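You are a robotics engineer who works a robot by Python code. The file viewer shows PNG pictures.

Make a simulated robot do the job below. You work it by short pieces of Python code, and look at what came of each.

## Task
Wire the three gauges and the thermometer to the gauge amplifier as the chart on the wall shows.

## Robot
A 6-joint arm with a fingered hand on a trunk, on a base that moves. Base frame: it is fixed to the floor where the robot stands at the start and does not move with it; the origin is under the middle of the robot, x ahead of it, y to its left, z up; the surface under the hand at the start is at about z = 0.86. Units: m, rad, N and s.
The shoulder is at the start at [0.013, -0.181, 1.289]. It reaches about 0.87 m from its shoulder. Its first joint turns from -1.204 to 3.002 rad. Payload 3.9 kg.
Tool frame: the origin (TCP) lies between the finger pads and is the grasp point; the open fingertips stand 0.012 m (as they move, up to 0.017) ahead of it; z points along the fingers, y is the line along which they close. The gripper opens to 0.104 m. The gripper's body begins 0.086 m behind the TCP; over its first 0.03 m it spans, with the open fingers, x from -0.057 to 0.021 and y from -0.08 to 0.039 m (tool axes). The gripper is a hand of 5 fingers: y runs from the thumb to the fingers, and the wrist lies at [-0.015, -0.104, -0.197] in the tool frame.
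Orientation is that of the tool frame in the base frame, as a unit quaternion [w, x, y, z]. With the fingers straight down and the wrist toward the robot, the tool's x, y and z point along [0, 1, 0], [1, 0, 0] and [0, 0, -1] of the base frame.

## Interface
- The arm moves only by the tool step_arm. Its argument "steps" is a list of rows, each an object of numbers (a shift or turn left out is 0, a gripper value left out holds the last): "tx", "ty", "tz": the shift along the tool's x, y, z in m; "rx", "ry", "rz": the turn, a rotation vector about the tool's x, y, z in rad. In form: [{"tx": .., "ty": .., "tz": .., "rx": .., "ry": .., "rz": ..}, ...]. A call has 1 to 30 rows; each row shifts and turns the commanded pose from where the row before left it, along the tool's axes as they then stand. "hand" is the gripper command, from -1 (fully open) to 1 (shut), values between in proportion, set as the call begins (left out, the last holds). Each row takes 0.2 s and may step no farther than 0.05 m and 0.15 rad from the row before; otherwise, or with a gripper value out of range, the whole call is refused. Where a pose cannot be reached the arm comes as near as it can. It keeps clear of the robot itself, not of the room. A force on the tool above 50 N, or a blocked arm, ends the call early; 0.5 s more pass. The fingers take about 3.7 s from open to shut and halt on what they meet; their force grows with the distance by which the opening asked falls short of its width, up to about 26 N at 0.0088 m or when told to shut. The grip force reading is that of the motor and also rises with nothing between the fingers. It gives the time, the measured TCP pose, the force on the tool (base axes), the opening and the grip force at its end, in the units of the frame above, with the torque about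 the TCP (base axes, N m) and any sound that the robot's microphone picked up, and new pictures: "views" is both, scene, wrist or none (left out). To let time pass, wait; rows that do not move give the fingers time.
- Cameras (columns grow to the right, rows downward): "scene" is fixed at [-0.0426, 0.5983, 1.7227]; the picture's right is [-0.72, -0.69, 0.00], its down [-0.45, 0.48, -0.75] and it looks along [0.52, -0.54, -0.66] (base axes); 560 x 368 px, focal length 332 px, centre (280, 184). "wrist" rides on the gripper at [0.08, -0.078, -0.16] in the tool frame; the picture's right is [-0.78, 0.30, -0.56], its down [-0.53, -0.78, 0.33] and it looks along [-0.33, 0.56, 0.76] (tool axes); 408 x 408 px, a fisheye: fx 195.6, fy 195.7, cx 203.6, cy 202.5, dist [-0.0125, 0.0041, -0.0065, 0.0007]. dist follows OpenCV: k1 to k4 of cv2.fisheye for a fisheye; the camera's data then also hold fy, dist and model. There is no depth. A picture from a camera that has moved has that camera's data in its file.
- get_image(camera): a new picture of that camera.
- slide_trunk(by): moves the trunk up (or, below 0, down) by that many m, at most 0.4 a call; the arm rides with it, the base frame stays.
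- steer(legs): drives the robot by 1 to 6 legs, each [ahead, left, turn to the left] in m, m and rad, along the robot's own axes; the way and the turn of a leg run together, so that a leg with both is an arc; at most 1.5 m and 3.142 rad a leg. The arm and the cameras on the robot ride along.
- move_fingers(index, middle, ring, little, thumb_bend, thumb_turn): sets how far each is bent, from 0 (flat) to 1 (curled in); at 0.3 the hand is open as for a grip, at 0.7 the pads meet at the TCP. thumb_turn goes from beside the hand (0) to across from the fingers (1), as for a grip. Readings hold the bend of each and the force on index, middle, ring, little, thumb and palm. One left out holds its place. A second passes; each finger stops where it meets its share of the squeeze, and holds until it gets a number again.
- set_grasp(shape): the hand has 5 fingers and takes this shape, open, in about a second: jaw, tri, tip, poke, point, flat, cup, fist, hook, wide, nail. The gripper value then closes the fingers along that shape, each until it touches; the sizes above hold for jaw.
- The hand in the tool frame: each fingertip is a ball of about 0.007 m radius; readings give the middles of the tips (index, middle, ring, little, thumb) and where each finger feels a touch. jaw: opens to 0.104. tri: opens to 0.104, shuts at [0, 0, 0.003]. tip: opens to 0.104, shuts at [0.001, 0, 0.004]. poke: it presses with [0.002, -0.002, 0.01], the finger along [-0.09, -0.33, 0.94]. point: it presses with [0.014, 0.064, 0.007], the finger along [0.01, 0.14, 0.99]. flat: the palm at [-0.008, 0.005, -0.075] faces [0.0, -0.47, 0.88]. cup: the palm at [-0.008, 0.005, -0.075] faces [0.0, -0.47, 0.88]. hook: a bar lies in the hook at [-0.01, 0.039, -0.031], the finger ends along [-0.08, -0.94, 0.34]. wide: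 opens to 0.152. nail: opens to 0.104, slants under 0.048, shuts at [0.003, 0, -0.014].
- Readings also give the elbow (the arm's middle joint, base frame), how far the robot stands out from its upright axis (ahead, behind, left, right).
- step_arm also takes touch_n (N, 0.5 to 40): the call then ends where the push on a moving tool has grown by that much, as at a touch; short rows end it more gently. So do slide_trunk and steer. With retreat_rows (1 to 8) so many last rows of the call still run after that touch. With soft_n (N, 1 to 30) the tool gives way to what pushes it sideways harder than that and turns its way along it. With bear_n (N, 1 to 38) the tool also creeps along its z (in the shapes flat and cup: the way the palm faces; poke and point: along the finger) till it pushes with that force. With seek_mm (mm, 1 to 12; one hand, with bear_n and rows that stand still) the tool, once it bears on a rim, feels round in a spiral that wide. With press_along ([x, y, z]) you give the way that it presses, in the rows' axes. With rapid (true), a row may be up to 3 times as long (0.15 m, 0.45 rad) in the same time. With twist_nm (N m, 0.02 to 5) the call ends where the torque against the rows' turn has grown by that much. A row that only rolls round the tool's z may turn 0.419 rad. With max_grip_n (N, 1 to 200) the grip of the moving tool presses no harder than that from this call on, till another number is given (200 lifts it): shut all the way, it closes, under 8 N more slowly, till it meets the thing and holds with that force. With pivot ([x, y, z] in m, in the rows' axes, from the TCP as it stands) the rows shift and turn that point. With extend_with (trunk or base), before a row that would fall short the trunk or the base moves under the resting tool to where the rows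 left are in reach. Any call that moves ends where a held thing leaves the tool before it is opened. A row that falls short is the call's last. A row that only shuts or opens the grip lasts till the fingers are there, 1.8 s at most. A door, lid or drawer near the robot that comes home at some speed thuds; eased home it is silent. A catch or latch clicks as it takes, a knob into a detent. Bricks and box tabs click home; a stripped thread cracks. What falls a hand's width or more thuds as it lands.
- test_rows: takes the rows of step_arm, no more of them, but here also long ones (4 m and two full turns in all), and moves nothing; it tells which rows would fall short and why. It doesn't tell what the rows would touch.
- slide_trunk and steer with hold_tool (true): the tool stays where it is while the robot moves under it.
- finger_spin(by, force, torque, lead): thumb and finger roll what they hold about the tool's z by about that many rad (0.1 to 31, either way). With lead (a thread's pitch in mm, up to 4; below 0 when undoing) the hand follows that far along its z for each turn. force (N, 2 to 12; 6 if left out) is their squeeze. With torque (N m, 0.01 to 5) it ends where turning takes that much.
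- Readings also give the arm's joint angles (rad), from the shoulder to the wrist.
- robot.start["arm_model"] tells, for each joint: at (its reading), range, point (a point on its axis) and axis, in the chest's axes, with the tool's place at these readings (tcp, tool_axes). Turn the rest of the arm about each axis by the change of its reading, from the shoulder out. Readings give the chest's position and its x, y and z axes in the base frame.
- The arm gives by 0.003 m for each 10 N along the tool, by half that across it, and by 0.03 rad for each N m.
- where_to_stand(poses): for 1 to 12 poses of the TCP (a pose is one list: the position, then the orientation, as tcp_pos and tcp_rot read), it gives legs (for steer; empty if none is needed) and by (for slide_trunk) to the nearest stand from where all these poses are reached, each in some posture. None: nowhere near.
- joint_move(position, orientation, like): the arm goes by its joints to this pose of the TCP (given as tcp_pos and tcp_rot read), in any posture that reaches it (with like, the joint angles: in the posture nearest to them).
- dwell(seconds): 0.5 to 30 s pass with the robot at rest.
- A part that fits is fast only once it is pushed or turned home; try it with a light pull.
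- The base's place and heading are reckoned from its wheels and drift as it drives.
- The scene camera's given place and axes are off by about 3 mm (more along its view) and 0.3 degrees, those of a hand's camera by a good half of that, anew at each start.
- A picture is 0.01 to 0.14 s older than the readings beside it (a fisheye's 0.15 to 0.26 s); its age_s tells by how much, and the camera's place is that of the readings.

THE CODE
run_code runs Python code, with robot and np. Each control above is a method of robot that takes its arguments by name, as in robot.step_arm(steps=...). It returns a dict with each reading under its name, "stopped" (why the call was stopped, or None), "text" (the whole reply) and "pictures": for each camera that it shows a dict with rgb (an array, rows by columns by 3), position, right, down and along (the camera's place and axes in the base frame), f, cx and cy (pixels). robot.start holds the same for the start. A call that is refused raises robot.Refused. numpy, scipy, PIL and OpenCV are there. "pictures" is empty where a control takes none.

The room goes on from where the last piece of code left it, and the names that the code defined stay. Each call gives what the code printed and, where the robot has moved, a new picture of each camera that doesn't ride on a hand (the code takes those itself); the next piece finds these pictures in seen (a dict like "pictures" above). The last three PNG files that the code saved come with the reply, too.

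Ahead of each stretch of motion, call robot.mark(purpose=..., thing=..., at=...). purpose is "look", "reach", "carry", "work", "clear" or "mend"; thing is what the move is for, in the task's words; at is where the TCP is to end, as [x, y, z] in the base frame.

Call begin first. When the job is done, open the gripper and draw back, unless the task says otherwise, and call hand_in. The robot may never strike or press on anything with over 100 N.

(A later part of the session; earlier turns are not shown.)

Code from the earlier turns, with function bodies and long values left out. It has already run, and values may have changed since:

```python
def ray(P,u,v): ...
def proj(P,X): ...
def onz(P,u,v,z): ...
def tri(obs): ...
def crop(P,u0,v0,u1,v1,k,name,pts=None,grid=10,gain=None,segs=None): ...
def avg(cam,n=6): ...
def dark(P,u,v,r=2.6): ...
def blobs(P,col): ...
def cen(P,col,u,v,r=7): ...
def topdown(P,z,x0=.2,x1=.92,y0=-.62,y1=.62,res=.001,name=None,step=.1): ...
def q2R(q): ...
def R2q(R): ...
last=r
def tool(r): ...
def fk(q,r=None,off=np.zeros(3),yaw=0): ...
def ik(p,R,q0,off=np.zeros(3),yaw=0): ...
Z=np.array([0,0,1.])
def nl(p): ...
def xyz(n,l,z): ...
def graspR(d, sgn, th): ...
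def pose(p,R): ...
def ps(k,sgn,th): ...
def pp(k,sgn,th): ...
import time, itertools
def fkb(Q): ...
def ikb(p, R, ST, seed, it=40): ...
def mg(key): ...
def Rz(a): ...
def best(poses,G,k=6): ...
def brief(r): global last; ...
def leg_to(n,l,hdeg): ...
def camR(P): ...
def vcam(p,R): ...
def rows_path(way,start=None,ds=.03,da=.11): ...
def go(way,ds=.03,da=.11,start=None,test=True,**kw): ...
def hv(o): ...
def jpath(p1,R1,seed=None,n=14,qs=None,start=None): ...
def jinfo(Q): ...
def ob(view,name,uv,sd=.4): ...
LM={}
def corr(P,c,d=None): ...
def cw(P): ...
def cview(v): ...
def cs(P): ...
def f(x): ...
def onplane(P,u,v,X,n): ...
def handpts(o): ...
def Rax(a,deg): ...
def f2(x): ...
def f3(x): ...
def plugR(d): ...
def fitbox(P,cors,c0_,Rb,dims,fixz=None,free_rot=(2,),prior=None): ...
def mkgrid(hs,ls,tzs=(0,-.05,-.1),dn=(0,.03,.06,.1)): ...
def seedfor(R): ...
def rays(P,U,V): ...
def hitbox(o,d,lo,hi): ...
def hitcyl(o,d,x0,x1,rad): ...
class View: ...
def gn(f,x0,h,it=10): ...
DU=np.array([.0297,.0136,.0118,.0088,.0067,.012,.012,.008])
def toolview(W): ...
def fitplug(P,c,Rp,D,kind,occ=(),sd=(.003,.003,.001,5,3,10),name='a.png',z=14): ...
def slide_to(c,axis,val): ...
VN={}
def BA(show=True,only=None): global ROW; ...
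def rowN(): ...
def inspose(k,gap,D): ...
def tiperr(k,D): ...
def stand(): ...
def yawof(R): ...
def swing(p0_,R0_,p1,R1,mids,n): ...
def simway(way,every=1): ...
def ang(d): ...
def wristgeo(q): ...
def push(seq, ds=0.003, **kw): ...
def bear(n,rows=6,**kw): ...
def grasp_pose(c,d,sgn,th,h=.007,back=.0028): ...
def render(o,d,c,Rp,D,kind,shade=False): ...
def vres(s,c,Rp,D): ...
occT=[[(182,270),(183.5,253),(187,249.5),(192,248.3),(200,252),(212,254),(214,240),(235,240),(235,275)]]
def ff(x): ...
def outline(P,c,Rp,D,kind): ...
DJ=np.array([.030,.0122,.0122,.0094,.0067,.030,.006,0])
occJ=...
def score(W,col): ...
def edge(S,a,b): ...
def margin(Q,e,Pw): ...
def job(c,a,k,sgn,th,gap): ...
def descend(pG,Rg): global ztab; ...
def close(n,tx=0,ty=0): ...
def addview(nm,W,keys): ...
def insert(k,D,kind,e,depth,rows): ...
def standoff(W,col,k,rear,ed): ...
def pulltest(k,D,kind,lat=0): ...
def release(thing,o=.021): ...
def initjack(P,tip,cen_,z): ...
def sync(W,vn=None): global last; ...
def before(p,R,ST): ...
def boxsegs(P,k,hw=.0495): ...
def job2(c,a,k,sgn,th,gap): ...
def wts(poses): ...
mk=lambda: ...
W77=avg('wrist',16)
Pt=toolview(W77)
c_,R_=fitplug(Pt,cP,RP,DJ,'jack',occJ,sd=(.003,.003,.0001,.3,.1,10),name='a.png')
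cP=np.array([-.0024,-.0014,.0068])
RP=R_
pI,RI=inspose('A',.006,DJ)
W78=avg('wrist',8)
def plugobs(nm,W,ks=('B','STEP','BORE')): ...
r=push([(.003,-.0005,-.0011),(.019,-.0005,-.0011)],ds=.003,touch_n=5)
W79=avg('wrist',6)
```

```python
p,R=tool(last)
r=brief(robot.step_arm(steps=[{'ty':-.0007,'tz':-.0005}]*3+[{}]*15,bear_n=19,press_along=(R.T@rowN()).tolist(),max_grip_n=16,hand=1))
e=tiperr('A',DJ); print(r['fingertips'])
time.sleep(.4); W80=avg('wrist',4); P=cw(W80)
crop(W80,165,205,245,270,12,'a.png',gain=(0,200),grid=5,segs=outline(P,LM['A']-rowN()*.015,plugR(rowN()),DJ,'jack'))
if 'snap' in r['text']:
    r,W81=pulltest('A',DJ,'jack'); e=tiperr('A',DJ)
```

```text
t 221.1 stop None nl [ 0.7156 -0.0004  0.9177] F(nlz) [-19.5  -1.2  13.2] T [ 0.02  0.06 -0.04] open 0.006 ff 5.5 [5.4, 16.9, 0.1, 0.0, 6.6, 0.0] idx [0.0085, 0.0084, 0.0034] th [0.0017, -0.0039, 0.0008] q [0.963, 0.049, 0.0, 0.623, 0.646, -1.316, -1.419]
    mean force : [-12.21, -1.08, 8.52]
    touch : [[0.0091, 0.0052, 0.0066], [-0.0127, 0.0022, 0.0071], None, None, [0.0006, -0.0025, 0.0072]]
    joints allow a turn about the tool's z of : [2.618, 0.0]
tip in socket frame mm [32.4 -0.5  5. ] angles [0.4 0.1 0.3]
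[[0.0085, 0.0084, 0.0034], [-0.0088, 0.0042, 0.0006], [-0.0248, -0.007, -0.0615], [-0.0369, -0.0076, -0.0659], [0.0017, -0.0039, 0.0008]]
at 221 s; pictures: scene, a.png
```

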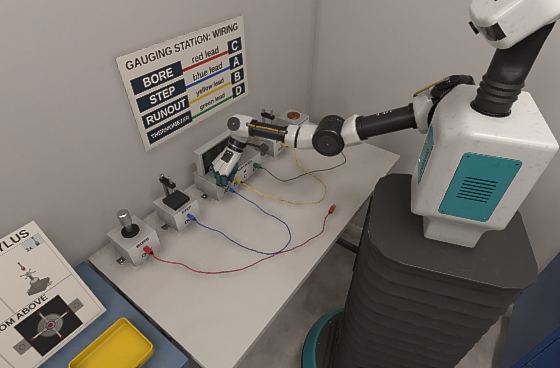

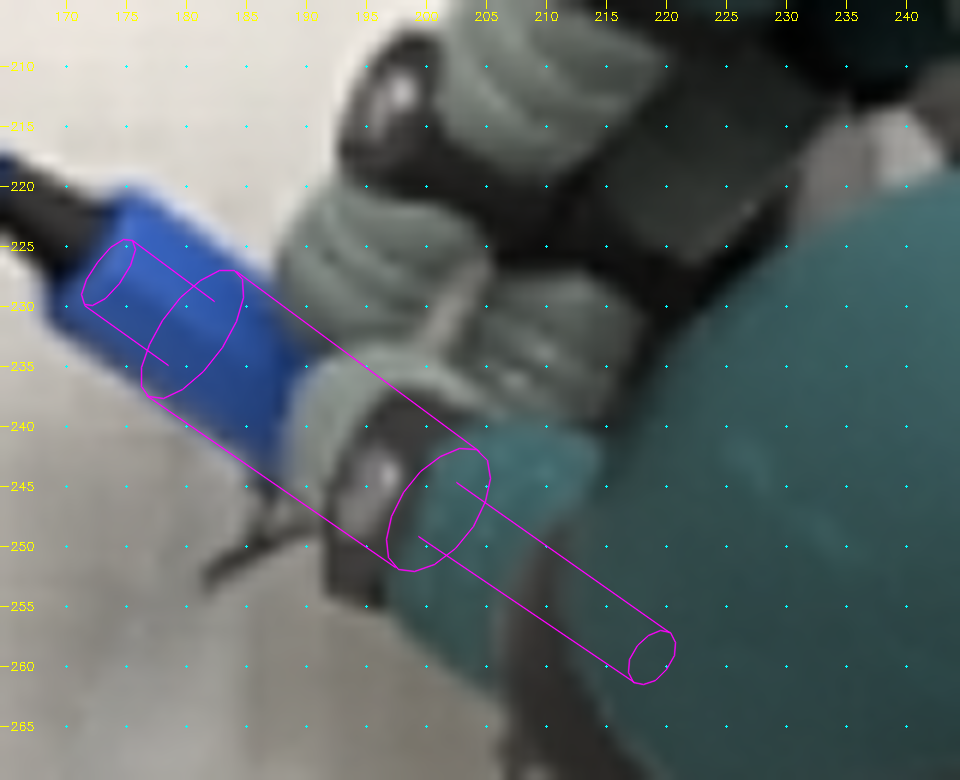

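```python
robot.mark(purpose='mend',thing='blue plug half in socket A',at=(LM['A']-rowN()*.029+.003*Z).tolist())
r=push([(-.011,0,.001),(-.016,0,0)],ds=.012,hand=hv(.023)); print(r['fingertips'])
time.sleep(.7); W82=avg('wrist',8); addview('W82',W82,['C']); plugobs('W82',W82,('B',)); BA(only=['A'],show=False); sync(W82,VN['W82']); P=corr(cw(W82),VN['W82'])
crop(W82,155,200,235,265,12,'a.png',gain=(0,200),grid=5,segs=outline(P,LM['A']-rowN()*.025,plugR(rowN()),DJ,'jack'))
```

```text
t 222.1 stop None nl [ 0.7095 -0.0035  0.9126] F(nlz) [ 0.1 -0.3 -0.3] T [0.02 0.02 0.03] open 0.026 ff 0.0 [0.0, 0.1, 0.1, 0.1, 0.0, 0.2] idx [0.0093, 0.0216, 0.004] th [-0.0003, -0.0211, 0.0021] q [0.853, 0.04, 0.0, 0.822, 0.62, -1.374, -1.363]
    joints allow a turn about the tool's z of : [1.571, -0.175]
[[0.0093, 0.0216, 0.004], [-0.0083, 0.0209, 0.0038], [-0.0258, -0.0076, -0.0576], [-0.0362, -0.0085, -0.0629], [-0.0003, -0.0211, 0.0021]]
W82 C [169.29 343.36] vs [173.42 344.94]
dx mm [-4.6  0.5 -0.3] roll,pitch,yaw [ 0.   2.1 -0.9] sd [0.1 0.  0.1 0.3 0.2 0.1] rms 0.98
B [-0.0046  0.0005 -0.0003]
sync by [0.0021 0.0004 0.0019]
at 222 s; pictures: scene, t.png, b.png, a.png
```

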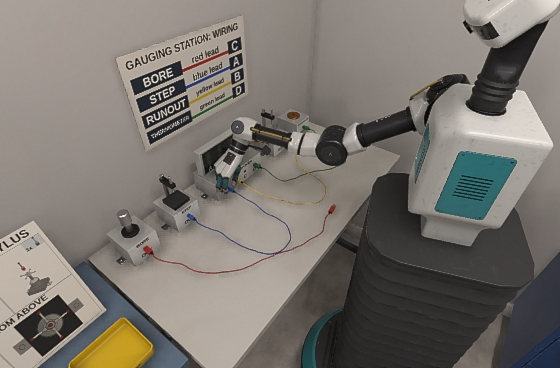

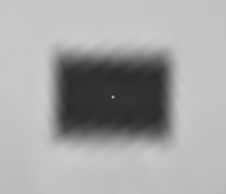

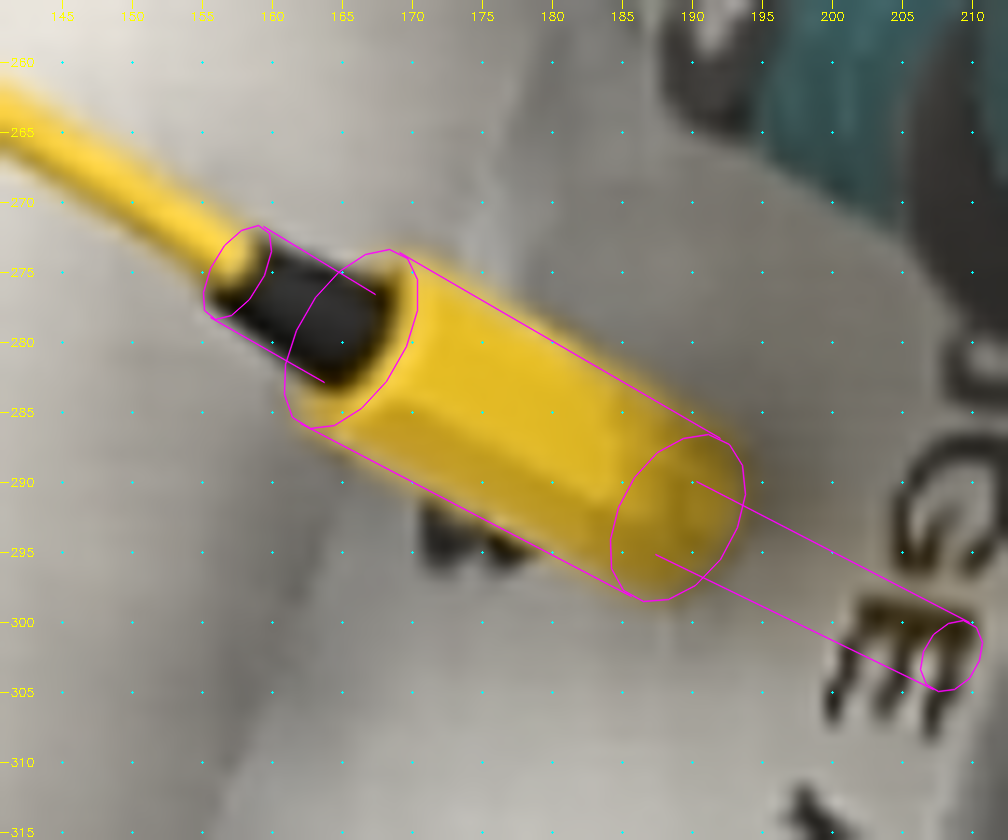

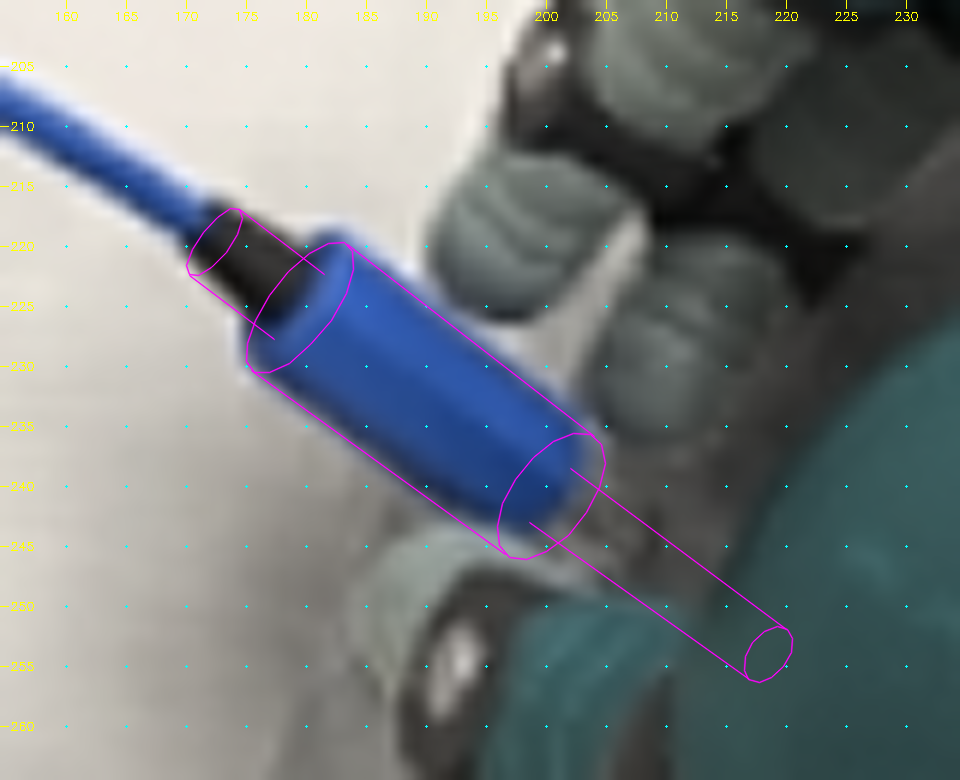

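```python
F=plugR(rowN()); p,R=tool(last)
c_,R_=fitplug(P,LM['A']-rowN()*.0265,F,DJ,'jack',occT,sd=(.003,.003,.0001,.3,.1,.5),name='b.png'); print(R.T@(c_-p),R.T@R_[:,0],F.T@(c_-LM['A']),nl(p))
Rn=graspR(rowN(),-1,8); cT=np.array([-.004,-.0003,.003]); pn=c_-Rn@cT; print(nl(pn))
r=go([(pn,Rn,.006)],test=False)
time.sleep(.7); W83=avg('wrist',8); P=cw(W83); sync(W83); p,R=tool(last)
Pt=toolview(W83); c2,R2=fitplug(Pt,cT,R.T@F,DJ,'jack',occT,sd=(.003,.003,.0001,.3,.1,.5),name='a.png'); print(c2,R2[:,0],'world',F.T@(p+R@c2-LM['A']))
cB_,_=fitplug(P,LM['B']-rowN()*.016,F,DJ,'jack',(),sd=(.003,.003,.0001,.3,.1,.3),name='b.png'); print('B',F.T@(cB_-LM['B']))
S7=avg('scene',10); crop(S7,205,165,255,205,20,'c.png',grid=5,segs=outline(cs(S7),p+R@c2,F,DJ,'jack'),pts=proj(cs(S7),[p+R@np.array(r['fingertips'][i]) for i in (0,1,4)]))
```

```text
dx mm [-0.3  0.6 -0.2] roll,pitch,yaw [-0.  -0.   0.1] sd [0.1 0.1 0.1 0.3 0.1 0.2] rms 0.69
[0.0092 0.0032 0.0071] [-0.9892 -0.0324  0.143 ] [-0.0268  0.0006 -0.0002] [ 0.7116 -0.0031  0.9145]
[ 0.6989 -0.0001  0.9085]
t 223.1 stop None nl [0.6942 0.0005 0.9061] F(nlz) [ 0.9 -0.2 -1.1] T [ 0.    0.01 -0.02] open 0.0236 ff 0.1 [0.0, 0.0, 0.1, 0.0, 0.0, 0.1] idx [0.0087, 0.0187, 0.0041] th [-0.0001, -0.0207, 0.0036] q [0.778, 0.026, 0.0, 0.941, 0.593, -1.382, -1.297]
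    joints allow a turn about the tool's z of : [1.222, -0.349]
sync by [0.0013 0.0001 0.0014]
dx mm [ 1.7 -0.8 -0. ] roll,pitch,yaw [ 0.  -0.  -1.5] sd [0.1 0.1 0.1 0.3 0.1 0.2] rms 0.7
[-0.0057 -0.0011  0.0032] [-0.9903 -0.0223  0.137 ] world [-0.0285  0.0005 -0.0012]
dx mm [-1.4  0.8 -0.1] roll,pitch,yaw [-0.   0.1 -1.1] sd [0.1 0.  0.1 0.3 0.1 0.1] rms 0.89
B [-0.0174  0.0008 -0.0001]
at 223 s; pictures: scene, a.png, b.png, c.png
```

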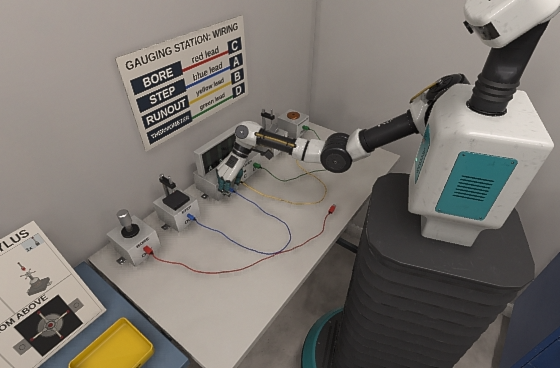

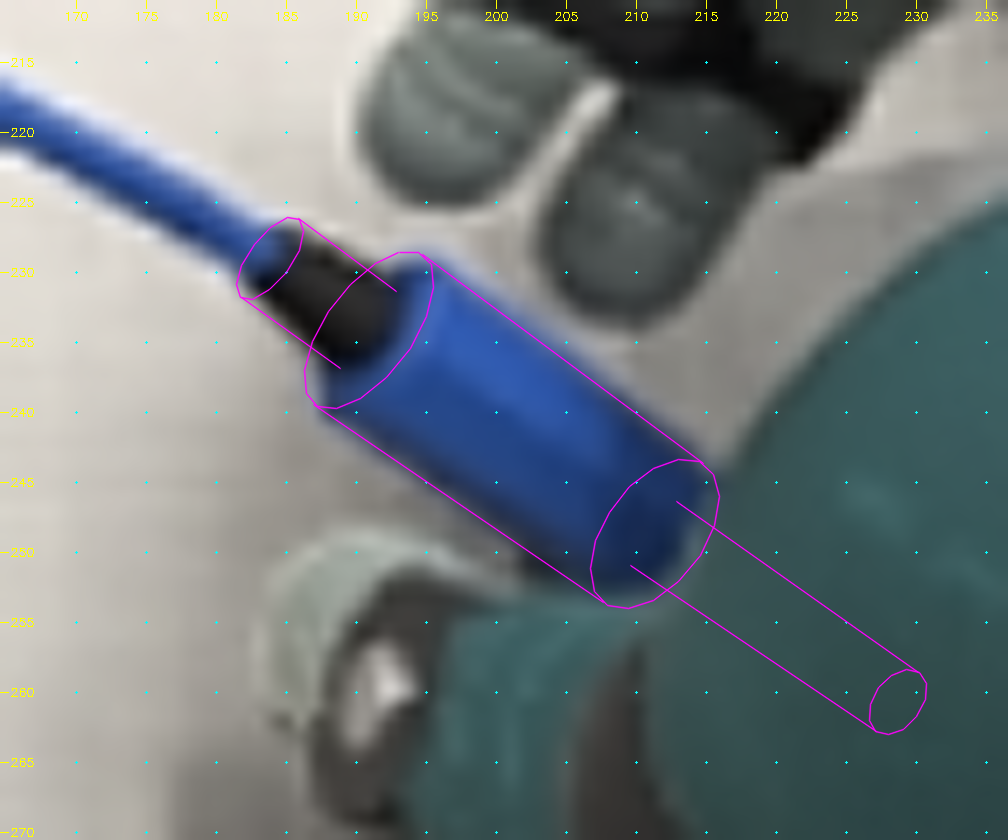

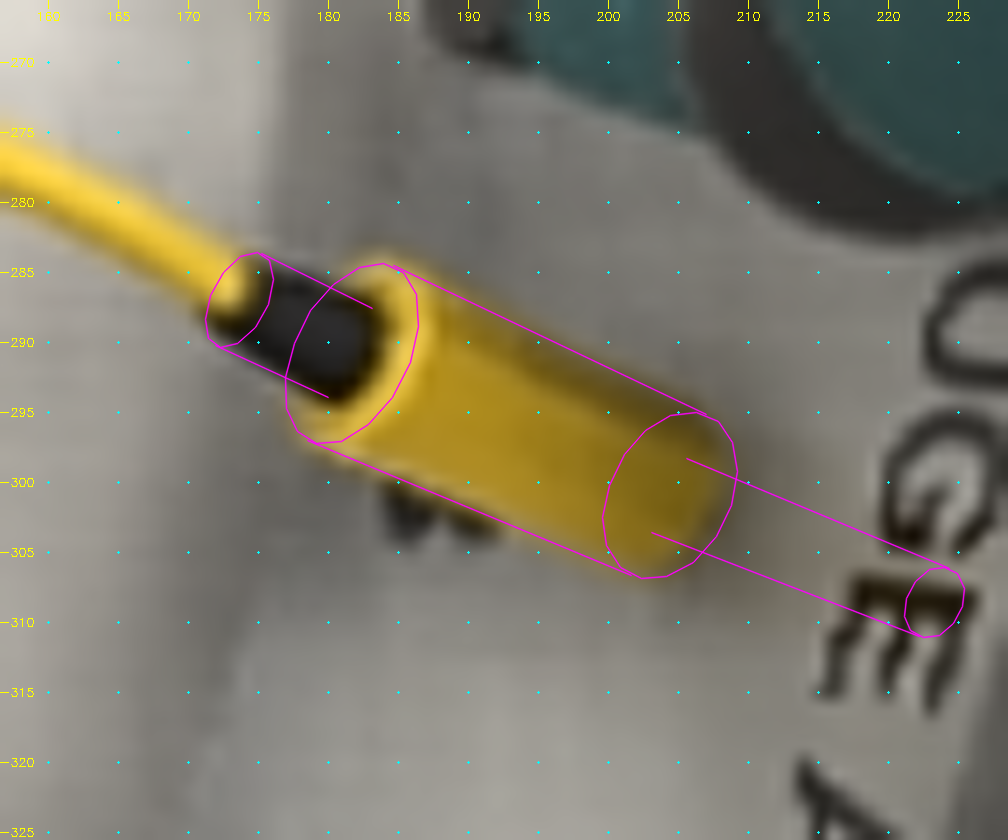

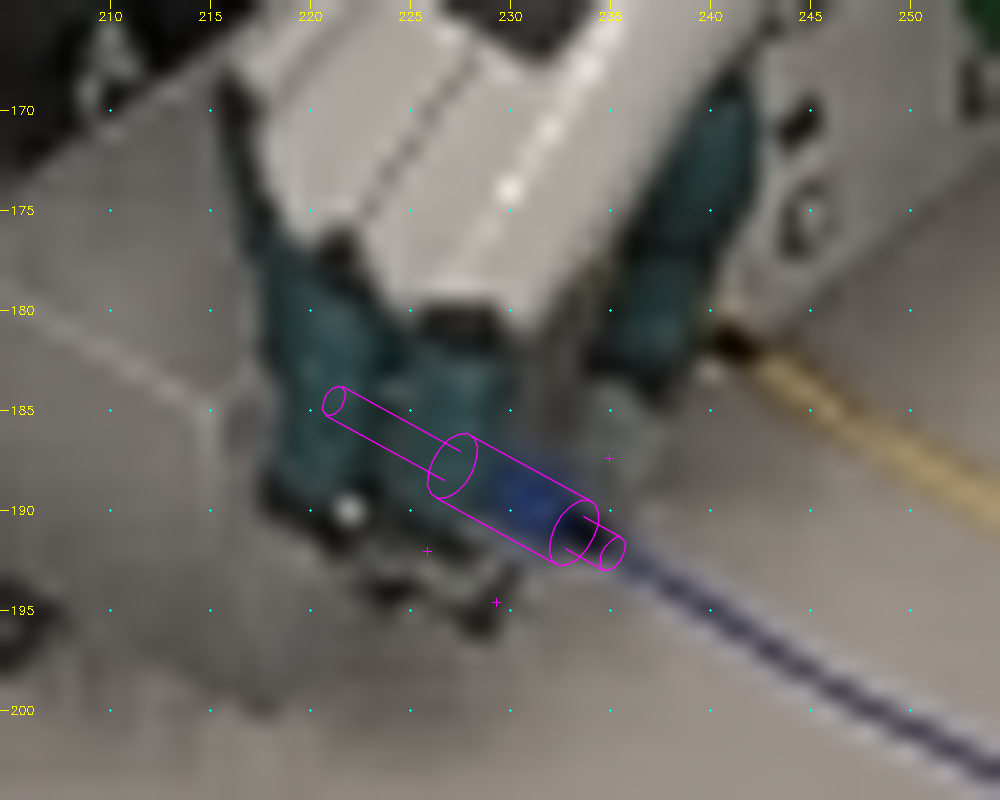

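```python
r=push([(.0022,-.0005,0)])
r=brief(robot.step_arm(steps=[{}]*4,hand=1,max_grip_n=18)); print(r['fingertips'])
time.sleep(.4); W84=avg('wrist',6); Pt=toolview(W84); cP=np.array([-.004,-.001,.003]); RP=R2
crop(W84,165,210,240,275,12,'a.png',gain=(0,200),grid=5,segs=outline(Pt,cP,RP,DJ,'jack'))
```

```text
t 223.7 stop None nl [ 0.6962 -0.0006  0.9066] F(nlz) [-0.3 -1.   0.5] T [-0.   -0.03 -0.02] open 0.0236 ff 0.0 [0.0, 0.1, 0.1, 0.0, 0.0, 0.0] idx [0.0087, 0.0187, 0.0041] th [-0.0001, -0.0207, 0.0036] q [0.787, 0.028, 0.0, 0.923, 0.597, -1.377, -1.302]
    joints allow a turn about the tool's z of : [1.396, -0.175]
t 225.5 stop None nl [ 0.6961 -0.0009  0.9062] F(nlz) [-1.4 -0.   0.4] T [-0.   -0.02 -0.03] open 0.0093 ff 17.9 [8.2, 8.4, 0.0, 0.0, 16.8, 0.0] idx [0.0093, 0.0112, 0.0019] th [0.0, -0.0108, 0.0038] q [0.787, 0.028, 0.0, 0.925, 0.597, -1.377, -1.302]
    mean force : [0.07, -0.05, 0.09]
    touch : [[0.0092, 0.0071, 0.0019], [-0.0089, 0.0077, 0.0021], None, None, [-0.0004, -0.0059, 0.0023]]
    joints allow a turn about the tool's z of : [1.396, -0.175]
[[0.0093, 0.0112, 0.0019], [-0.0089, 0.0123, 0.0027], [-0.0253, -0.0054, -0.0631], [-0.036, -0.0072, -0.0687], [0.0, -0.0108, 0.0038]]
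at 226 s; pictures: scene, a.png
```

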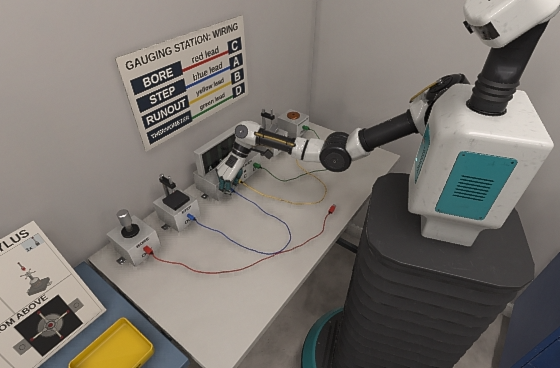

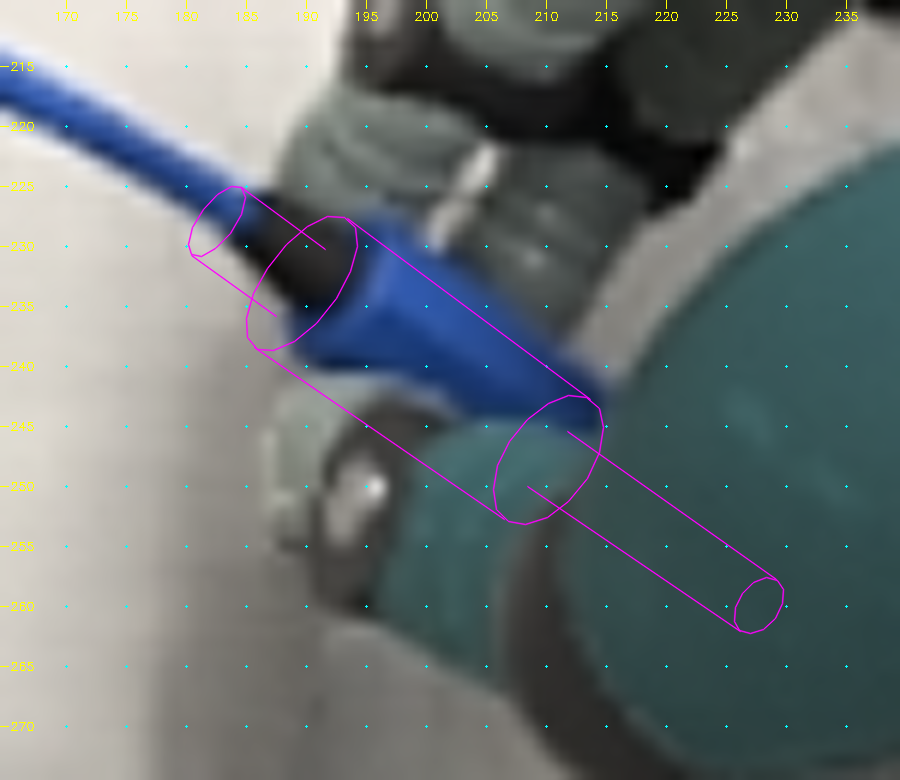

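```python
cP=np.array([-.0058,.0005,.002])
robot.mark(purpose='work',thing='blue plug into socket A of the gauge amplifier',at=inspose('A',-.03,DJ)[0].tolist())
p,R=tool(last)
r=brief(robot.step_arm(steps=[{'ty':-.0005}]*2+[{}]*13,bear_n=19,press_along=(R.T@rowN()).tolist(),max_grip_n=20,hand=1))
e=tiperr('A',DJ); print(r['fingertips'])
time.sleep(.4); W85=avg('wrist',4); P=cw(W85)
crop(W85,165,205,245,270,12,'a.png',gain=(0,200),grid=5,segs=outline(P,LM['A']-rowN()*.015,plugR(rowN()),DJ,'jack'))
if 'snap' in r['text']:
    r,W86=pulltest('A',DJ,'jack'); e=tiperr('A',DJ)
```

```text
t 228.7 stop None nl [ 0.7022 -0.0006  0.9049] F(nlz) [-18.6  -1.7   3.9] T [ 0.03 -0.37  0.24] open 0.0093 ff 19.9 [8.5, 8.5, 10.3, 0.0, 18.4, 0.1] idx [0.0083, 0.011, 0.0028] th [0.0027, -0.0121, 0.0028] q [0.841, 0.035, 0.0, 0.817, 0.616, -1.346, -1.347]
    mean force : [-17.43, -3.4, 2.24]
    touch : [[0.0083, 0.0074, 0.0027], [-0.0097, 0.0075, 0.0032], [-0.0314, 0.0125, -0.0341], None, [0.0035, -0.0058, 0.0018]]
    joints allow a turn about the tool's z of : [1.745, -0.175]
tip in socket frame mm [23.1  0.2 -2.5] angles [ 0.3 -0.1 -0.9]
[[0.0083, 0.011, 0.0028], [-0.0087, 0.0117, 0.0041], [-0.0242, -0.0055, -0.0665], [-0.0377, -0.0063, -0.0709], [0.0027, -0.0121, 0.0028]]
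at 229 s; pictures: scene, a.png
```

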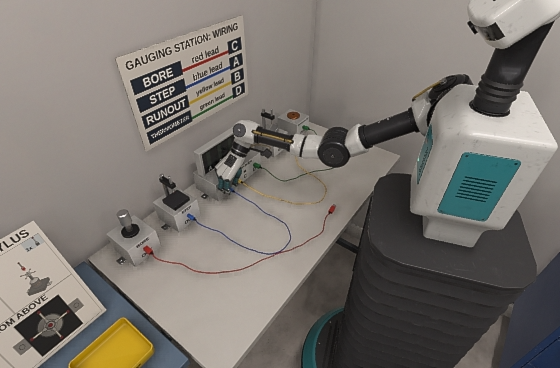

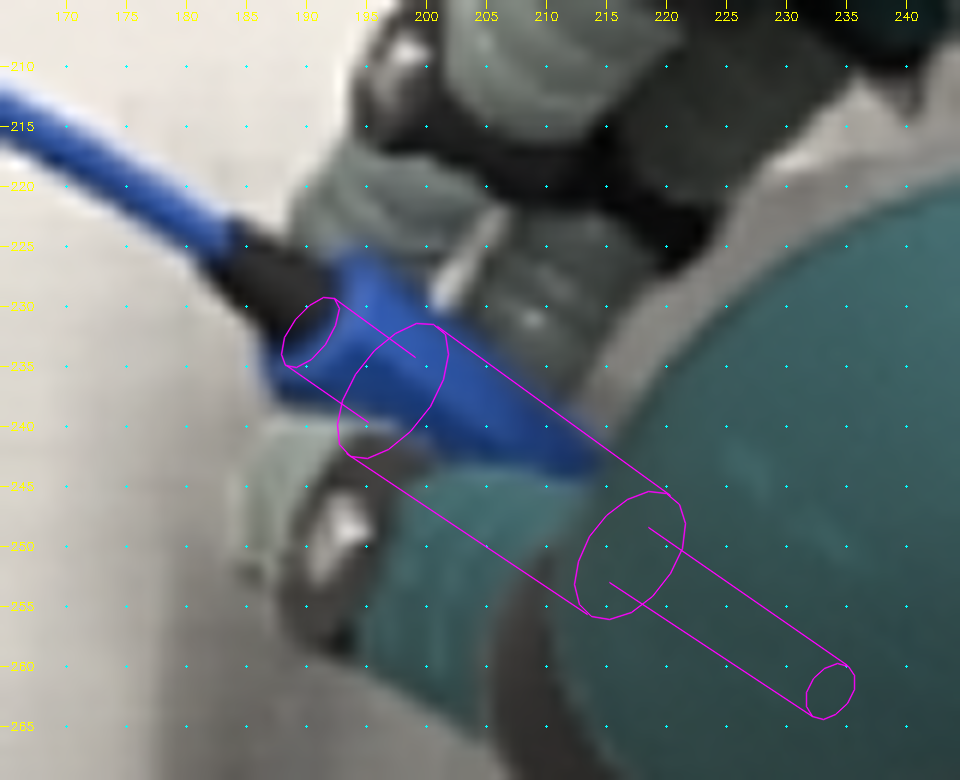

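```python
robot.mark(purpose='mend',thing='blue plug half in socket A',at=(LM['A']-rowN()*.029+.002*Z).tolist())
r=push([(-.011,0,.002)],ds=.012,hand=hv(.02)); print(r['fingertips'])
time.sleep(.7); W86=avg('wrist',8); sync(W86); p,R=tool(last); P=cw(W86); F=plugR(rowN())
cB_,_=fitplug(P,LM['B']-rowN()*.017,F,DJ,'jack',(),sd=(.003,.003,.0001,.3,.1,.3),name='b.png'); print('B',F.T@(cB_-LM['B']))
c_,R_=fitplug(P,onz(P,202,239.5,LM['A'][2]),F,DJ,'jack',occT,sd=(.003,.003,.0001,.3,.1,.5),name='a.png'); print(R.T@(c_-p),R.T@R_[:,0],F.T@(c_-LM['A']),nl(p))
Rn=graspR(rowN(),-1,18); cT=np.array([-.0045,0,.0035]); pn=c_-Rn@cT; print(nl(pn))
print(robot.test_rows(steps=rows_path([(pn,Rn,.006),(pn+rowN()*.025,Rn)],None,.03,.1))['text'])
```

```text
t 230.1 stop None nl [ 0.6991 -0.0011  0.9068] F(nlz) [ 0.1 -0.  -1.1] T [-0.04  0.02 -0.02] open 0.0203 ff 0.1 [0.1, 0.0, 0.0, 0.0, 0.0, 0.0] idx [0.0085, 0.0162, 0.0036] th [-0.0011, -0.0178, 0.0036] q [0.792, 0.031, 0.0, 0.918, 0.6, -1.379, -1.304]
    joints allow a turn about the tool's z of : [1.396, -0.175]
[[0.0085, 0.0162, 0.0036], [-0.0089, 0.017, 0.0035], [-0.0253, -0.0062, -0.0584], [-0.0368, -0.0084, -0.0648], [-0.0011, -0.0178, 0.0036]]
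sync by [0.0004 0.001  0.0018]
dx mm [ 0.5  1.5 -0.1] roll,pitch,yaw [-0.   0.  -1.1] sd [0.1 0.  0.1 0.3 0.1 0.1] rms 0.94
B [-0.0165  0.0015 -0.0001]
dx mm [-1.6 -0.6 -0.1] roll,pitch,yaw [-0.  -0.   0.1] sd [0.1 0.1 0.1 0.3 0.1 0.2] rms 0.78
[-0.0039  0.0006  0.0029] [-0.9904  0.0046  0.1378] [-0.0264  0.0014 -0.0001] [ 0.6995 -0.0001  0.9086]
[0.6984 0.0005 0.9082]
every row is in reach
fingertips at the last pose, as now bent (base frame): [[0.71, 0.096, 0.901], [0.727, 0.099, 0.907], [0.725, 0.076, 0.971], [0.735, 0.075, 0.981], [0.722, 0.064, 0.905]]
at 230 s; pictures: scene, b.png, a.png
```

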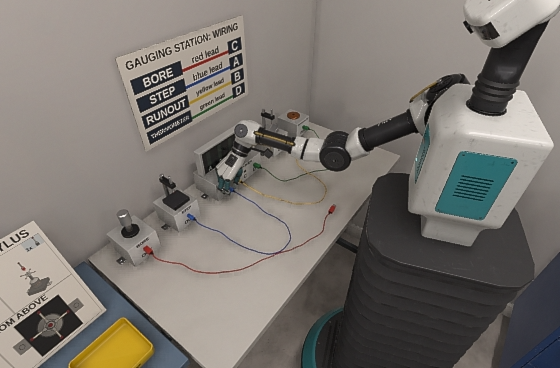

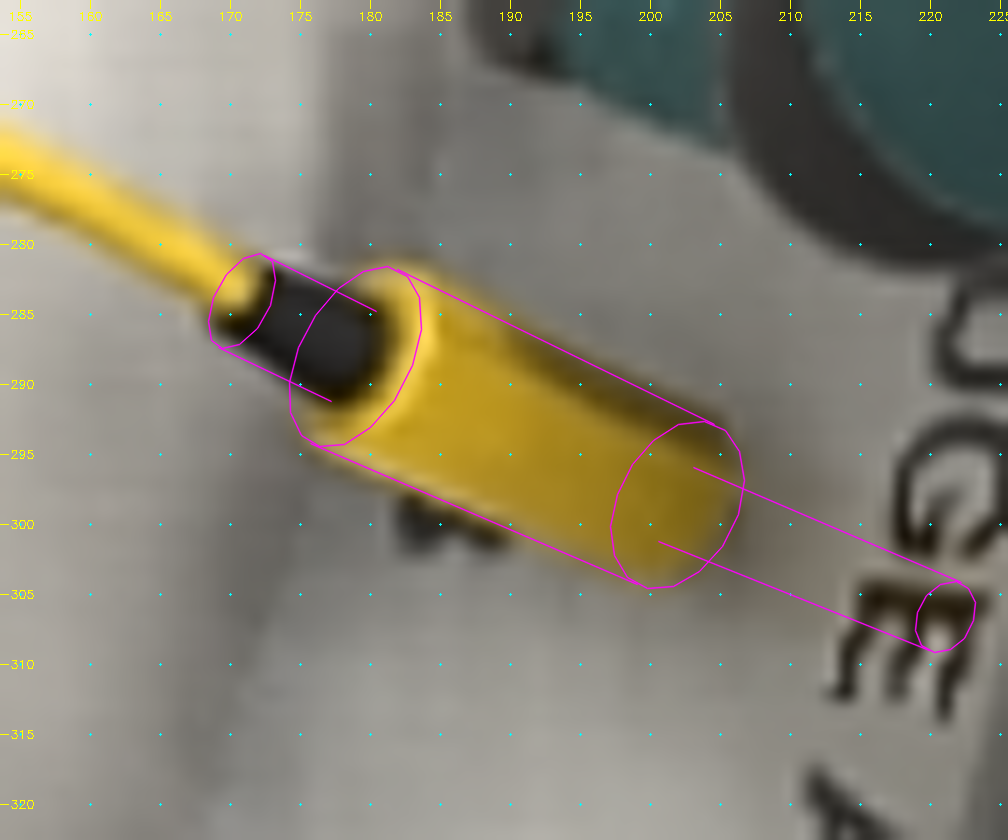

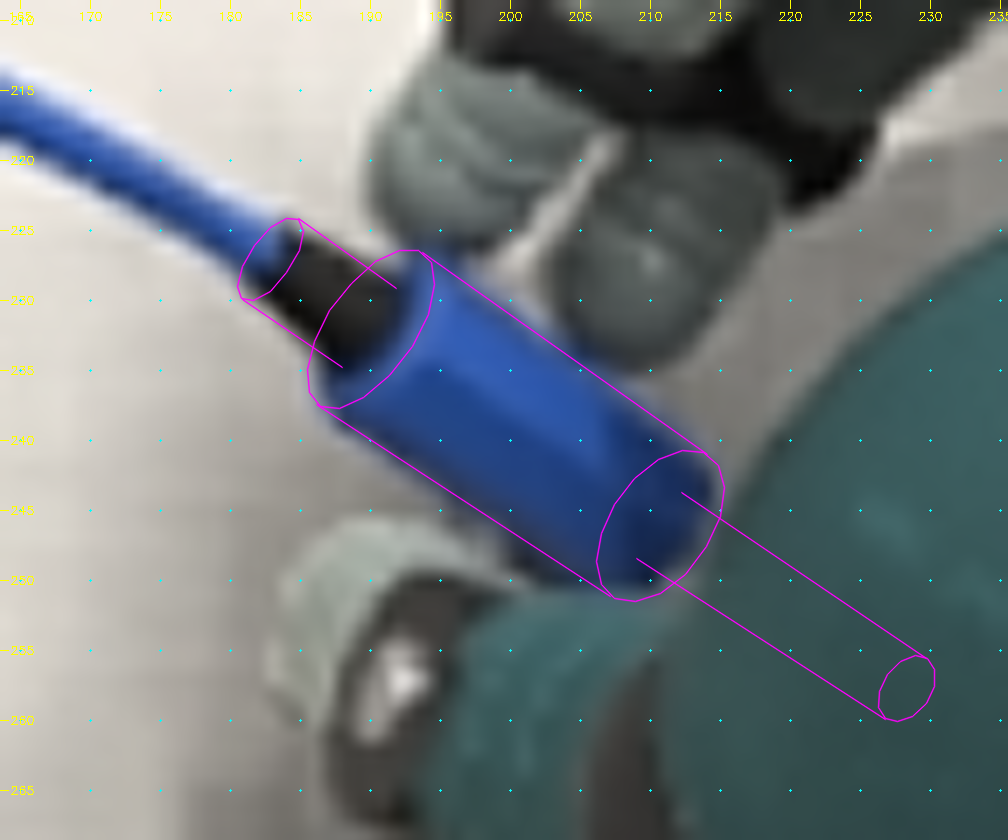

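```python
r=go([(pn+xyz(.0008,0,.0012),Rn)],da=.07,test=False)
time.sleep(.7); W87=avg('wrist',8); sync(W87); p,R=tool(last); P=cw(W87)
cB_,_=fitplug(P,LM['B']-rowN()*.017,F,DJ,'jack',(),sd=(.003,.003,.0001,.3,.1,.3),name='b.png'); print('B',F.T@(cB_-LM['B']))
c_,R_=fitplug(P,cB_+LM['A']-LM['B']-rowN()*.01,F,DJ,'jack',occT,sd=(.003,.003,.0001,.3,.1,.5),name='a.png'); cP=R.T@(c_-p); RP=R.T@F; print(cP,R.T@R_[:,0],F.T@(c_-LM['A']),nl(p))
if np.abs(cP-[-.004,0,.004]).max()<.0018:
    r=brief(robot.step_arm(steps=[{}]*4,hand=1,max_grip_n=18)); print(r['fingertips'])
    time.sleep(.4); W88=avg('wrist',6); crop(W88,165,210,240,275,12,'b.png',gain=(0,200),grid=5,segs=outline(toolview(W88),cP,RP,DJ,'jack'))
```

```text
t 231.2 stop None nl [ 0.699  -0.0009  0.9088] F(nlz) [-0.1  0.4 -0.2] T [ 0.03 -0.02  0.02] open 0.0204 ff 0.0 [0.0, 0.1, 0.0, 0.1, 0.0, 0.0] idx [0.0085, 0.0169, 0.0044] th [-0.0011, -0.0178, 0.0036] q [0.656, 0.002, 0.0, 1.141, 0.518, -1.314, -1.337]
    joints allow a turn about the tool's z of : [1.047, -0.698]
sync by [-0.     0.001 -0.   ]
dx mm [ 1.2  0.6 -0.1] roll,pitch,yaw [-0.   0.3  0.1] sd [0.1 0.1 0.1 0.3 0.1 0.2] rms 0.88
B [-0.0158  0.0006 -0.0001]
dx mm [ 0.1 -0.2 -0.1] roll,pitch,yaw [0.  0.  0.8] sd [0.1 0.1 0.1 0.3 0.1 0.2] rms 0.74
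[-0.0044 -0.0005  0.0041] [-0.9519  0.0174  0.306 ] [-0.0257  0.0004 -0.0001] [0.699  0.     0.9088]
t 233.2 stop None nl [ 0.6988 -0.0013  0.9084] F(nlz) [-0.3  0.4  0.3] T [ 0.01 -0.02  0.01] open 0.0093 ff 18.1 [7.9, 9.4, 0.0, 0.0, 17.0, 0.0] idx [0.0089, 0.0113, 0.004] th [-0.0006, -0.0128, 0.002] q [0.654, 0.002, 0.0, 1.143, 0.518, -1.314, -1.337]
    mean force : [0.09, 0.32, 0.2]
    touch : [[0.0083, 0.006, 0.003], [-0.0075, 0.0071, 0.0045], None, None, [0.0012, -0.007, 0.0018]]
    joints allow a turn about the tool's z of : [1.047, -0.698]
[[0.0089, 0.0113, 0.004], [-0.0078, 0.0108, 0.0038], [-0.0246, -0.0059, -0.0639], [-0.0368, -0.0058, -0.0685], [-0.0006, -0.0128, 0.002]]
at 233 s; pictures: scene, a.png, b.png
```

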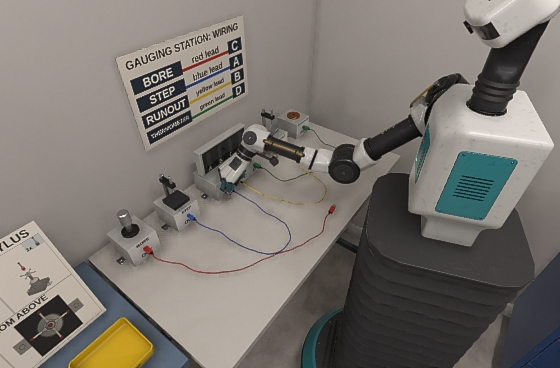

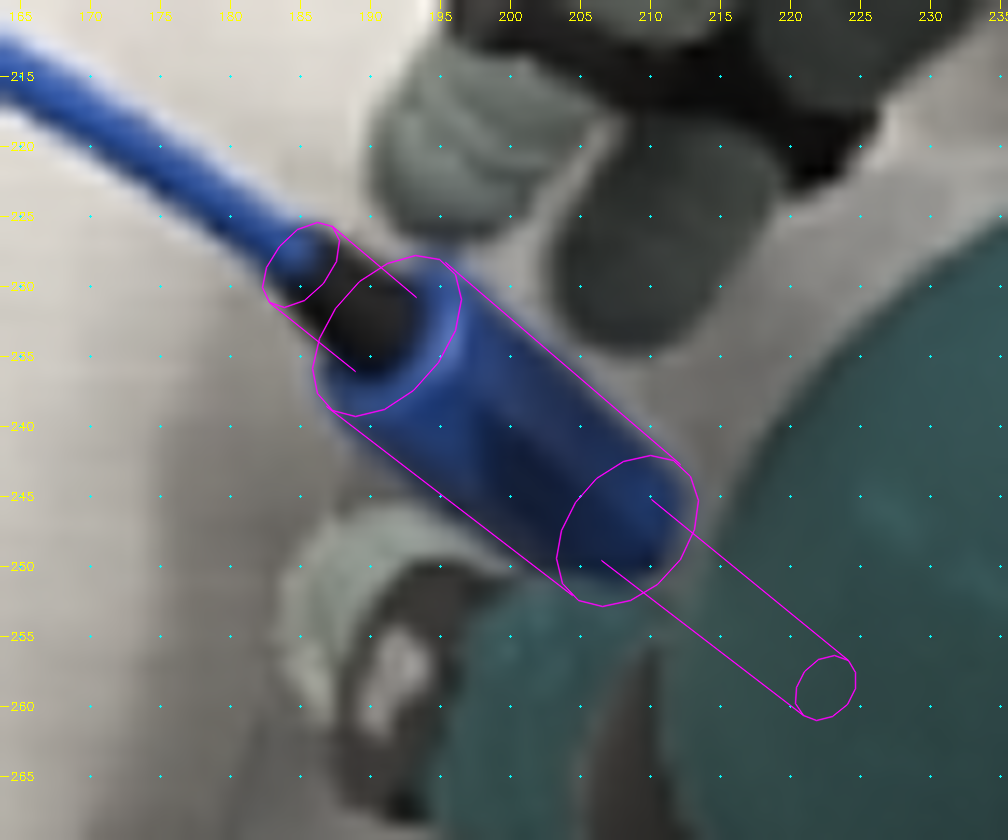

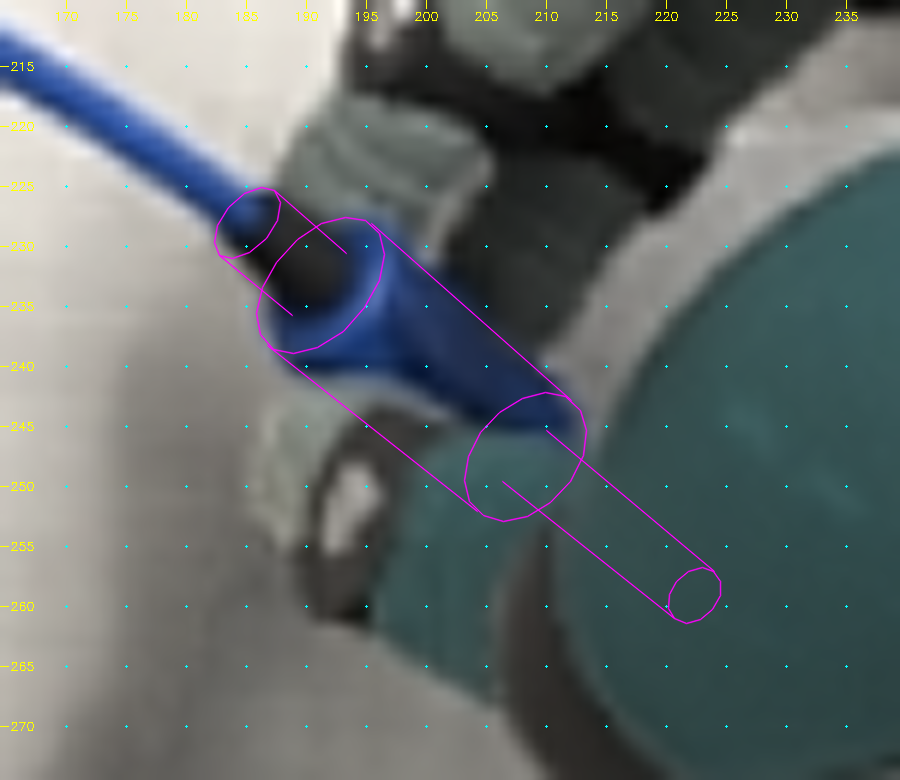

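```python
robot.mark(purpose='work',thing='blue plug into socket A of the gauge amplifier',at=inspose('A',-.03,DJ)[0].tolist())
p,R=tool(last)
r=brief(robot.step_arm(steps=[{'ty':-.0005,'tz':-.0005}]*2+[{}]*14,bear_n=19,press_along=(R.T@rowN()).tolist(),max_grip_n=20,hand=1))
e=tiperr('A',DJ); print(r['fingertips'])
time.sleep(.4); W89=avg('wrist',4); P=cw(W89)
crop(W89,165,205,245,270,12,'a.png',gain=(0,200),grid=5,segs=outline(P,LM['A']-rowN()*.015,plugR(rowN()),DJ,'jack'))
if 'snap' in r['text']:
    r,W90=pulltest('A',DJ,'jack'); e=tiperr('A',DJ)
```

```text
t 236.7 stop None nl [ 0.7123 -0.001   0.9077] F(nlz) [-18.1   0.7   0.4] T [-0.03 -0.01  0.05] open 0.0091 ff 19.7 [8.6, 11.5, 0.0, 0.0, 19.4, 0.0] idx [0.0089, 0.0113, 0.004] th [0.0045, -0.0125, 0.0025] q [0.744, 0.017, 0.0, 0.984, 0.552, -1.276, -1.377]
    mean force : [-13.44, -1.03, 0.46]
    touch : [[0.009, 0.0062, 0.0029], [-0.0069, 0.0078, 0.0039], None, None, [0.0024, -0.0065, 0.0024]]
    joints allow a turn about the tool's z of : [1.396, -0.349]
    heard : snap
tip in socket frame mm [32.5 -0.6 -1.9] angles [0.3 0.9 0.3]
[[0.0089, 0.0113, 0.004], [-0.0077, 0.0117, 0.0036], [-0.0251, -0.0048, -0.0661], [-0.0373, -0.005, -0.0717], [0.0045, -0.0125, 0.0025]]
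t 237.8 stop None nl [ 0.7129 -0.0004  0.9076] F(nlz) [-1.7  1.3 -0.2] T [ 0.04 -0.02  0.04] open 0.009 ff 20.3 [9.0, 11.8, 0.0, 0.0, 18.8, 0.1] idx [0.0082, 0.0114, 0.004] th [0.0029, -0.0105, 0.0027] q [0.712, 0.012, 0.0, 1.045, 0.538, -1.286, -1.365]
    touch : [[0.0079, 0.0074, 0.0034], [-0.0073, 0.0068, 0.0047], None, None, [0.0026, -0.0068, 0.0018]]
    joints allow a turn about the tool's z of : [1.222, -0.524]
t 238.2 stop None nl [ 0.7114 -0.0016  0.9092] F(nlz) [ 1.9  1.4 -1.7] T [-0.03 -0.05  0.01] open 0.009 ff 20.1 [8.8, 11.5, 0.1, 0.1, 18.3, 0.0] idx [0.0082, 0.0114, 0.004] th [0.0029, -0.0105, 0.0027] q [0.7, 0.012, 0.0, 1.07, 0.532, -1.29, -1.36]
    touch : [[0.0078, 0.0062, 0.0037], [-0.007, 0.0077, 0.004], None, None, [0.0034, -0.0073, 0.0016]]
    joints allow a turn about the tool's z of : [1.222, -0.524]
tip in socket frame mm [31.7 -1.5  0.5] angles [ 0.2 -0.2 -0.1]
at 238 s; pictures: scene, a.png, b.png
```

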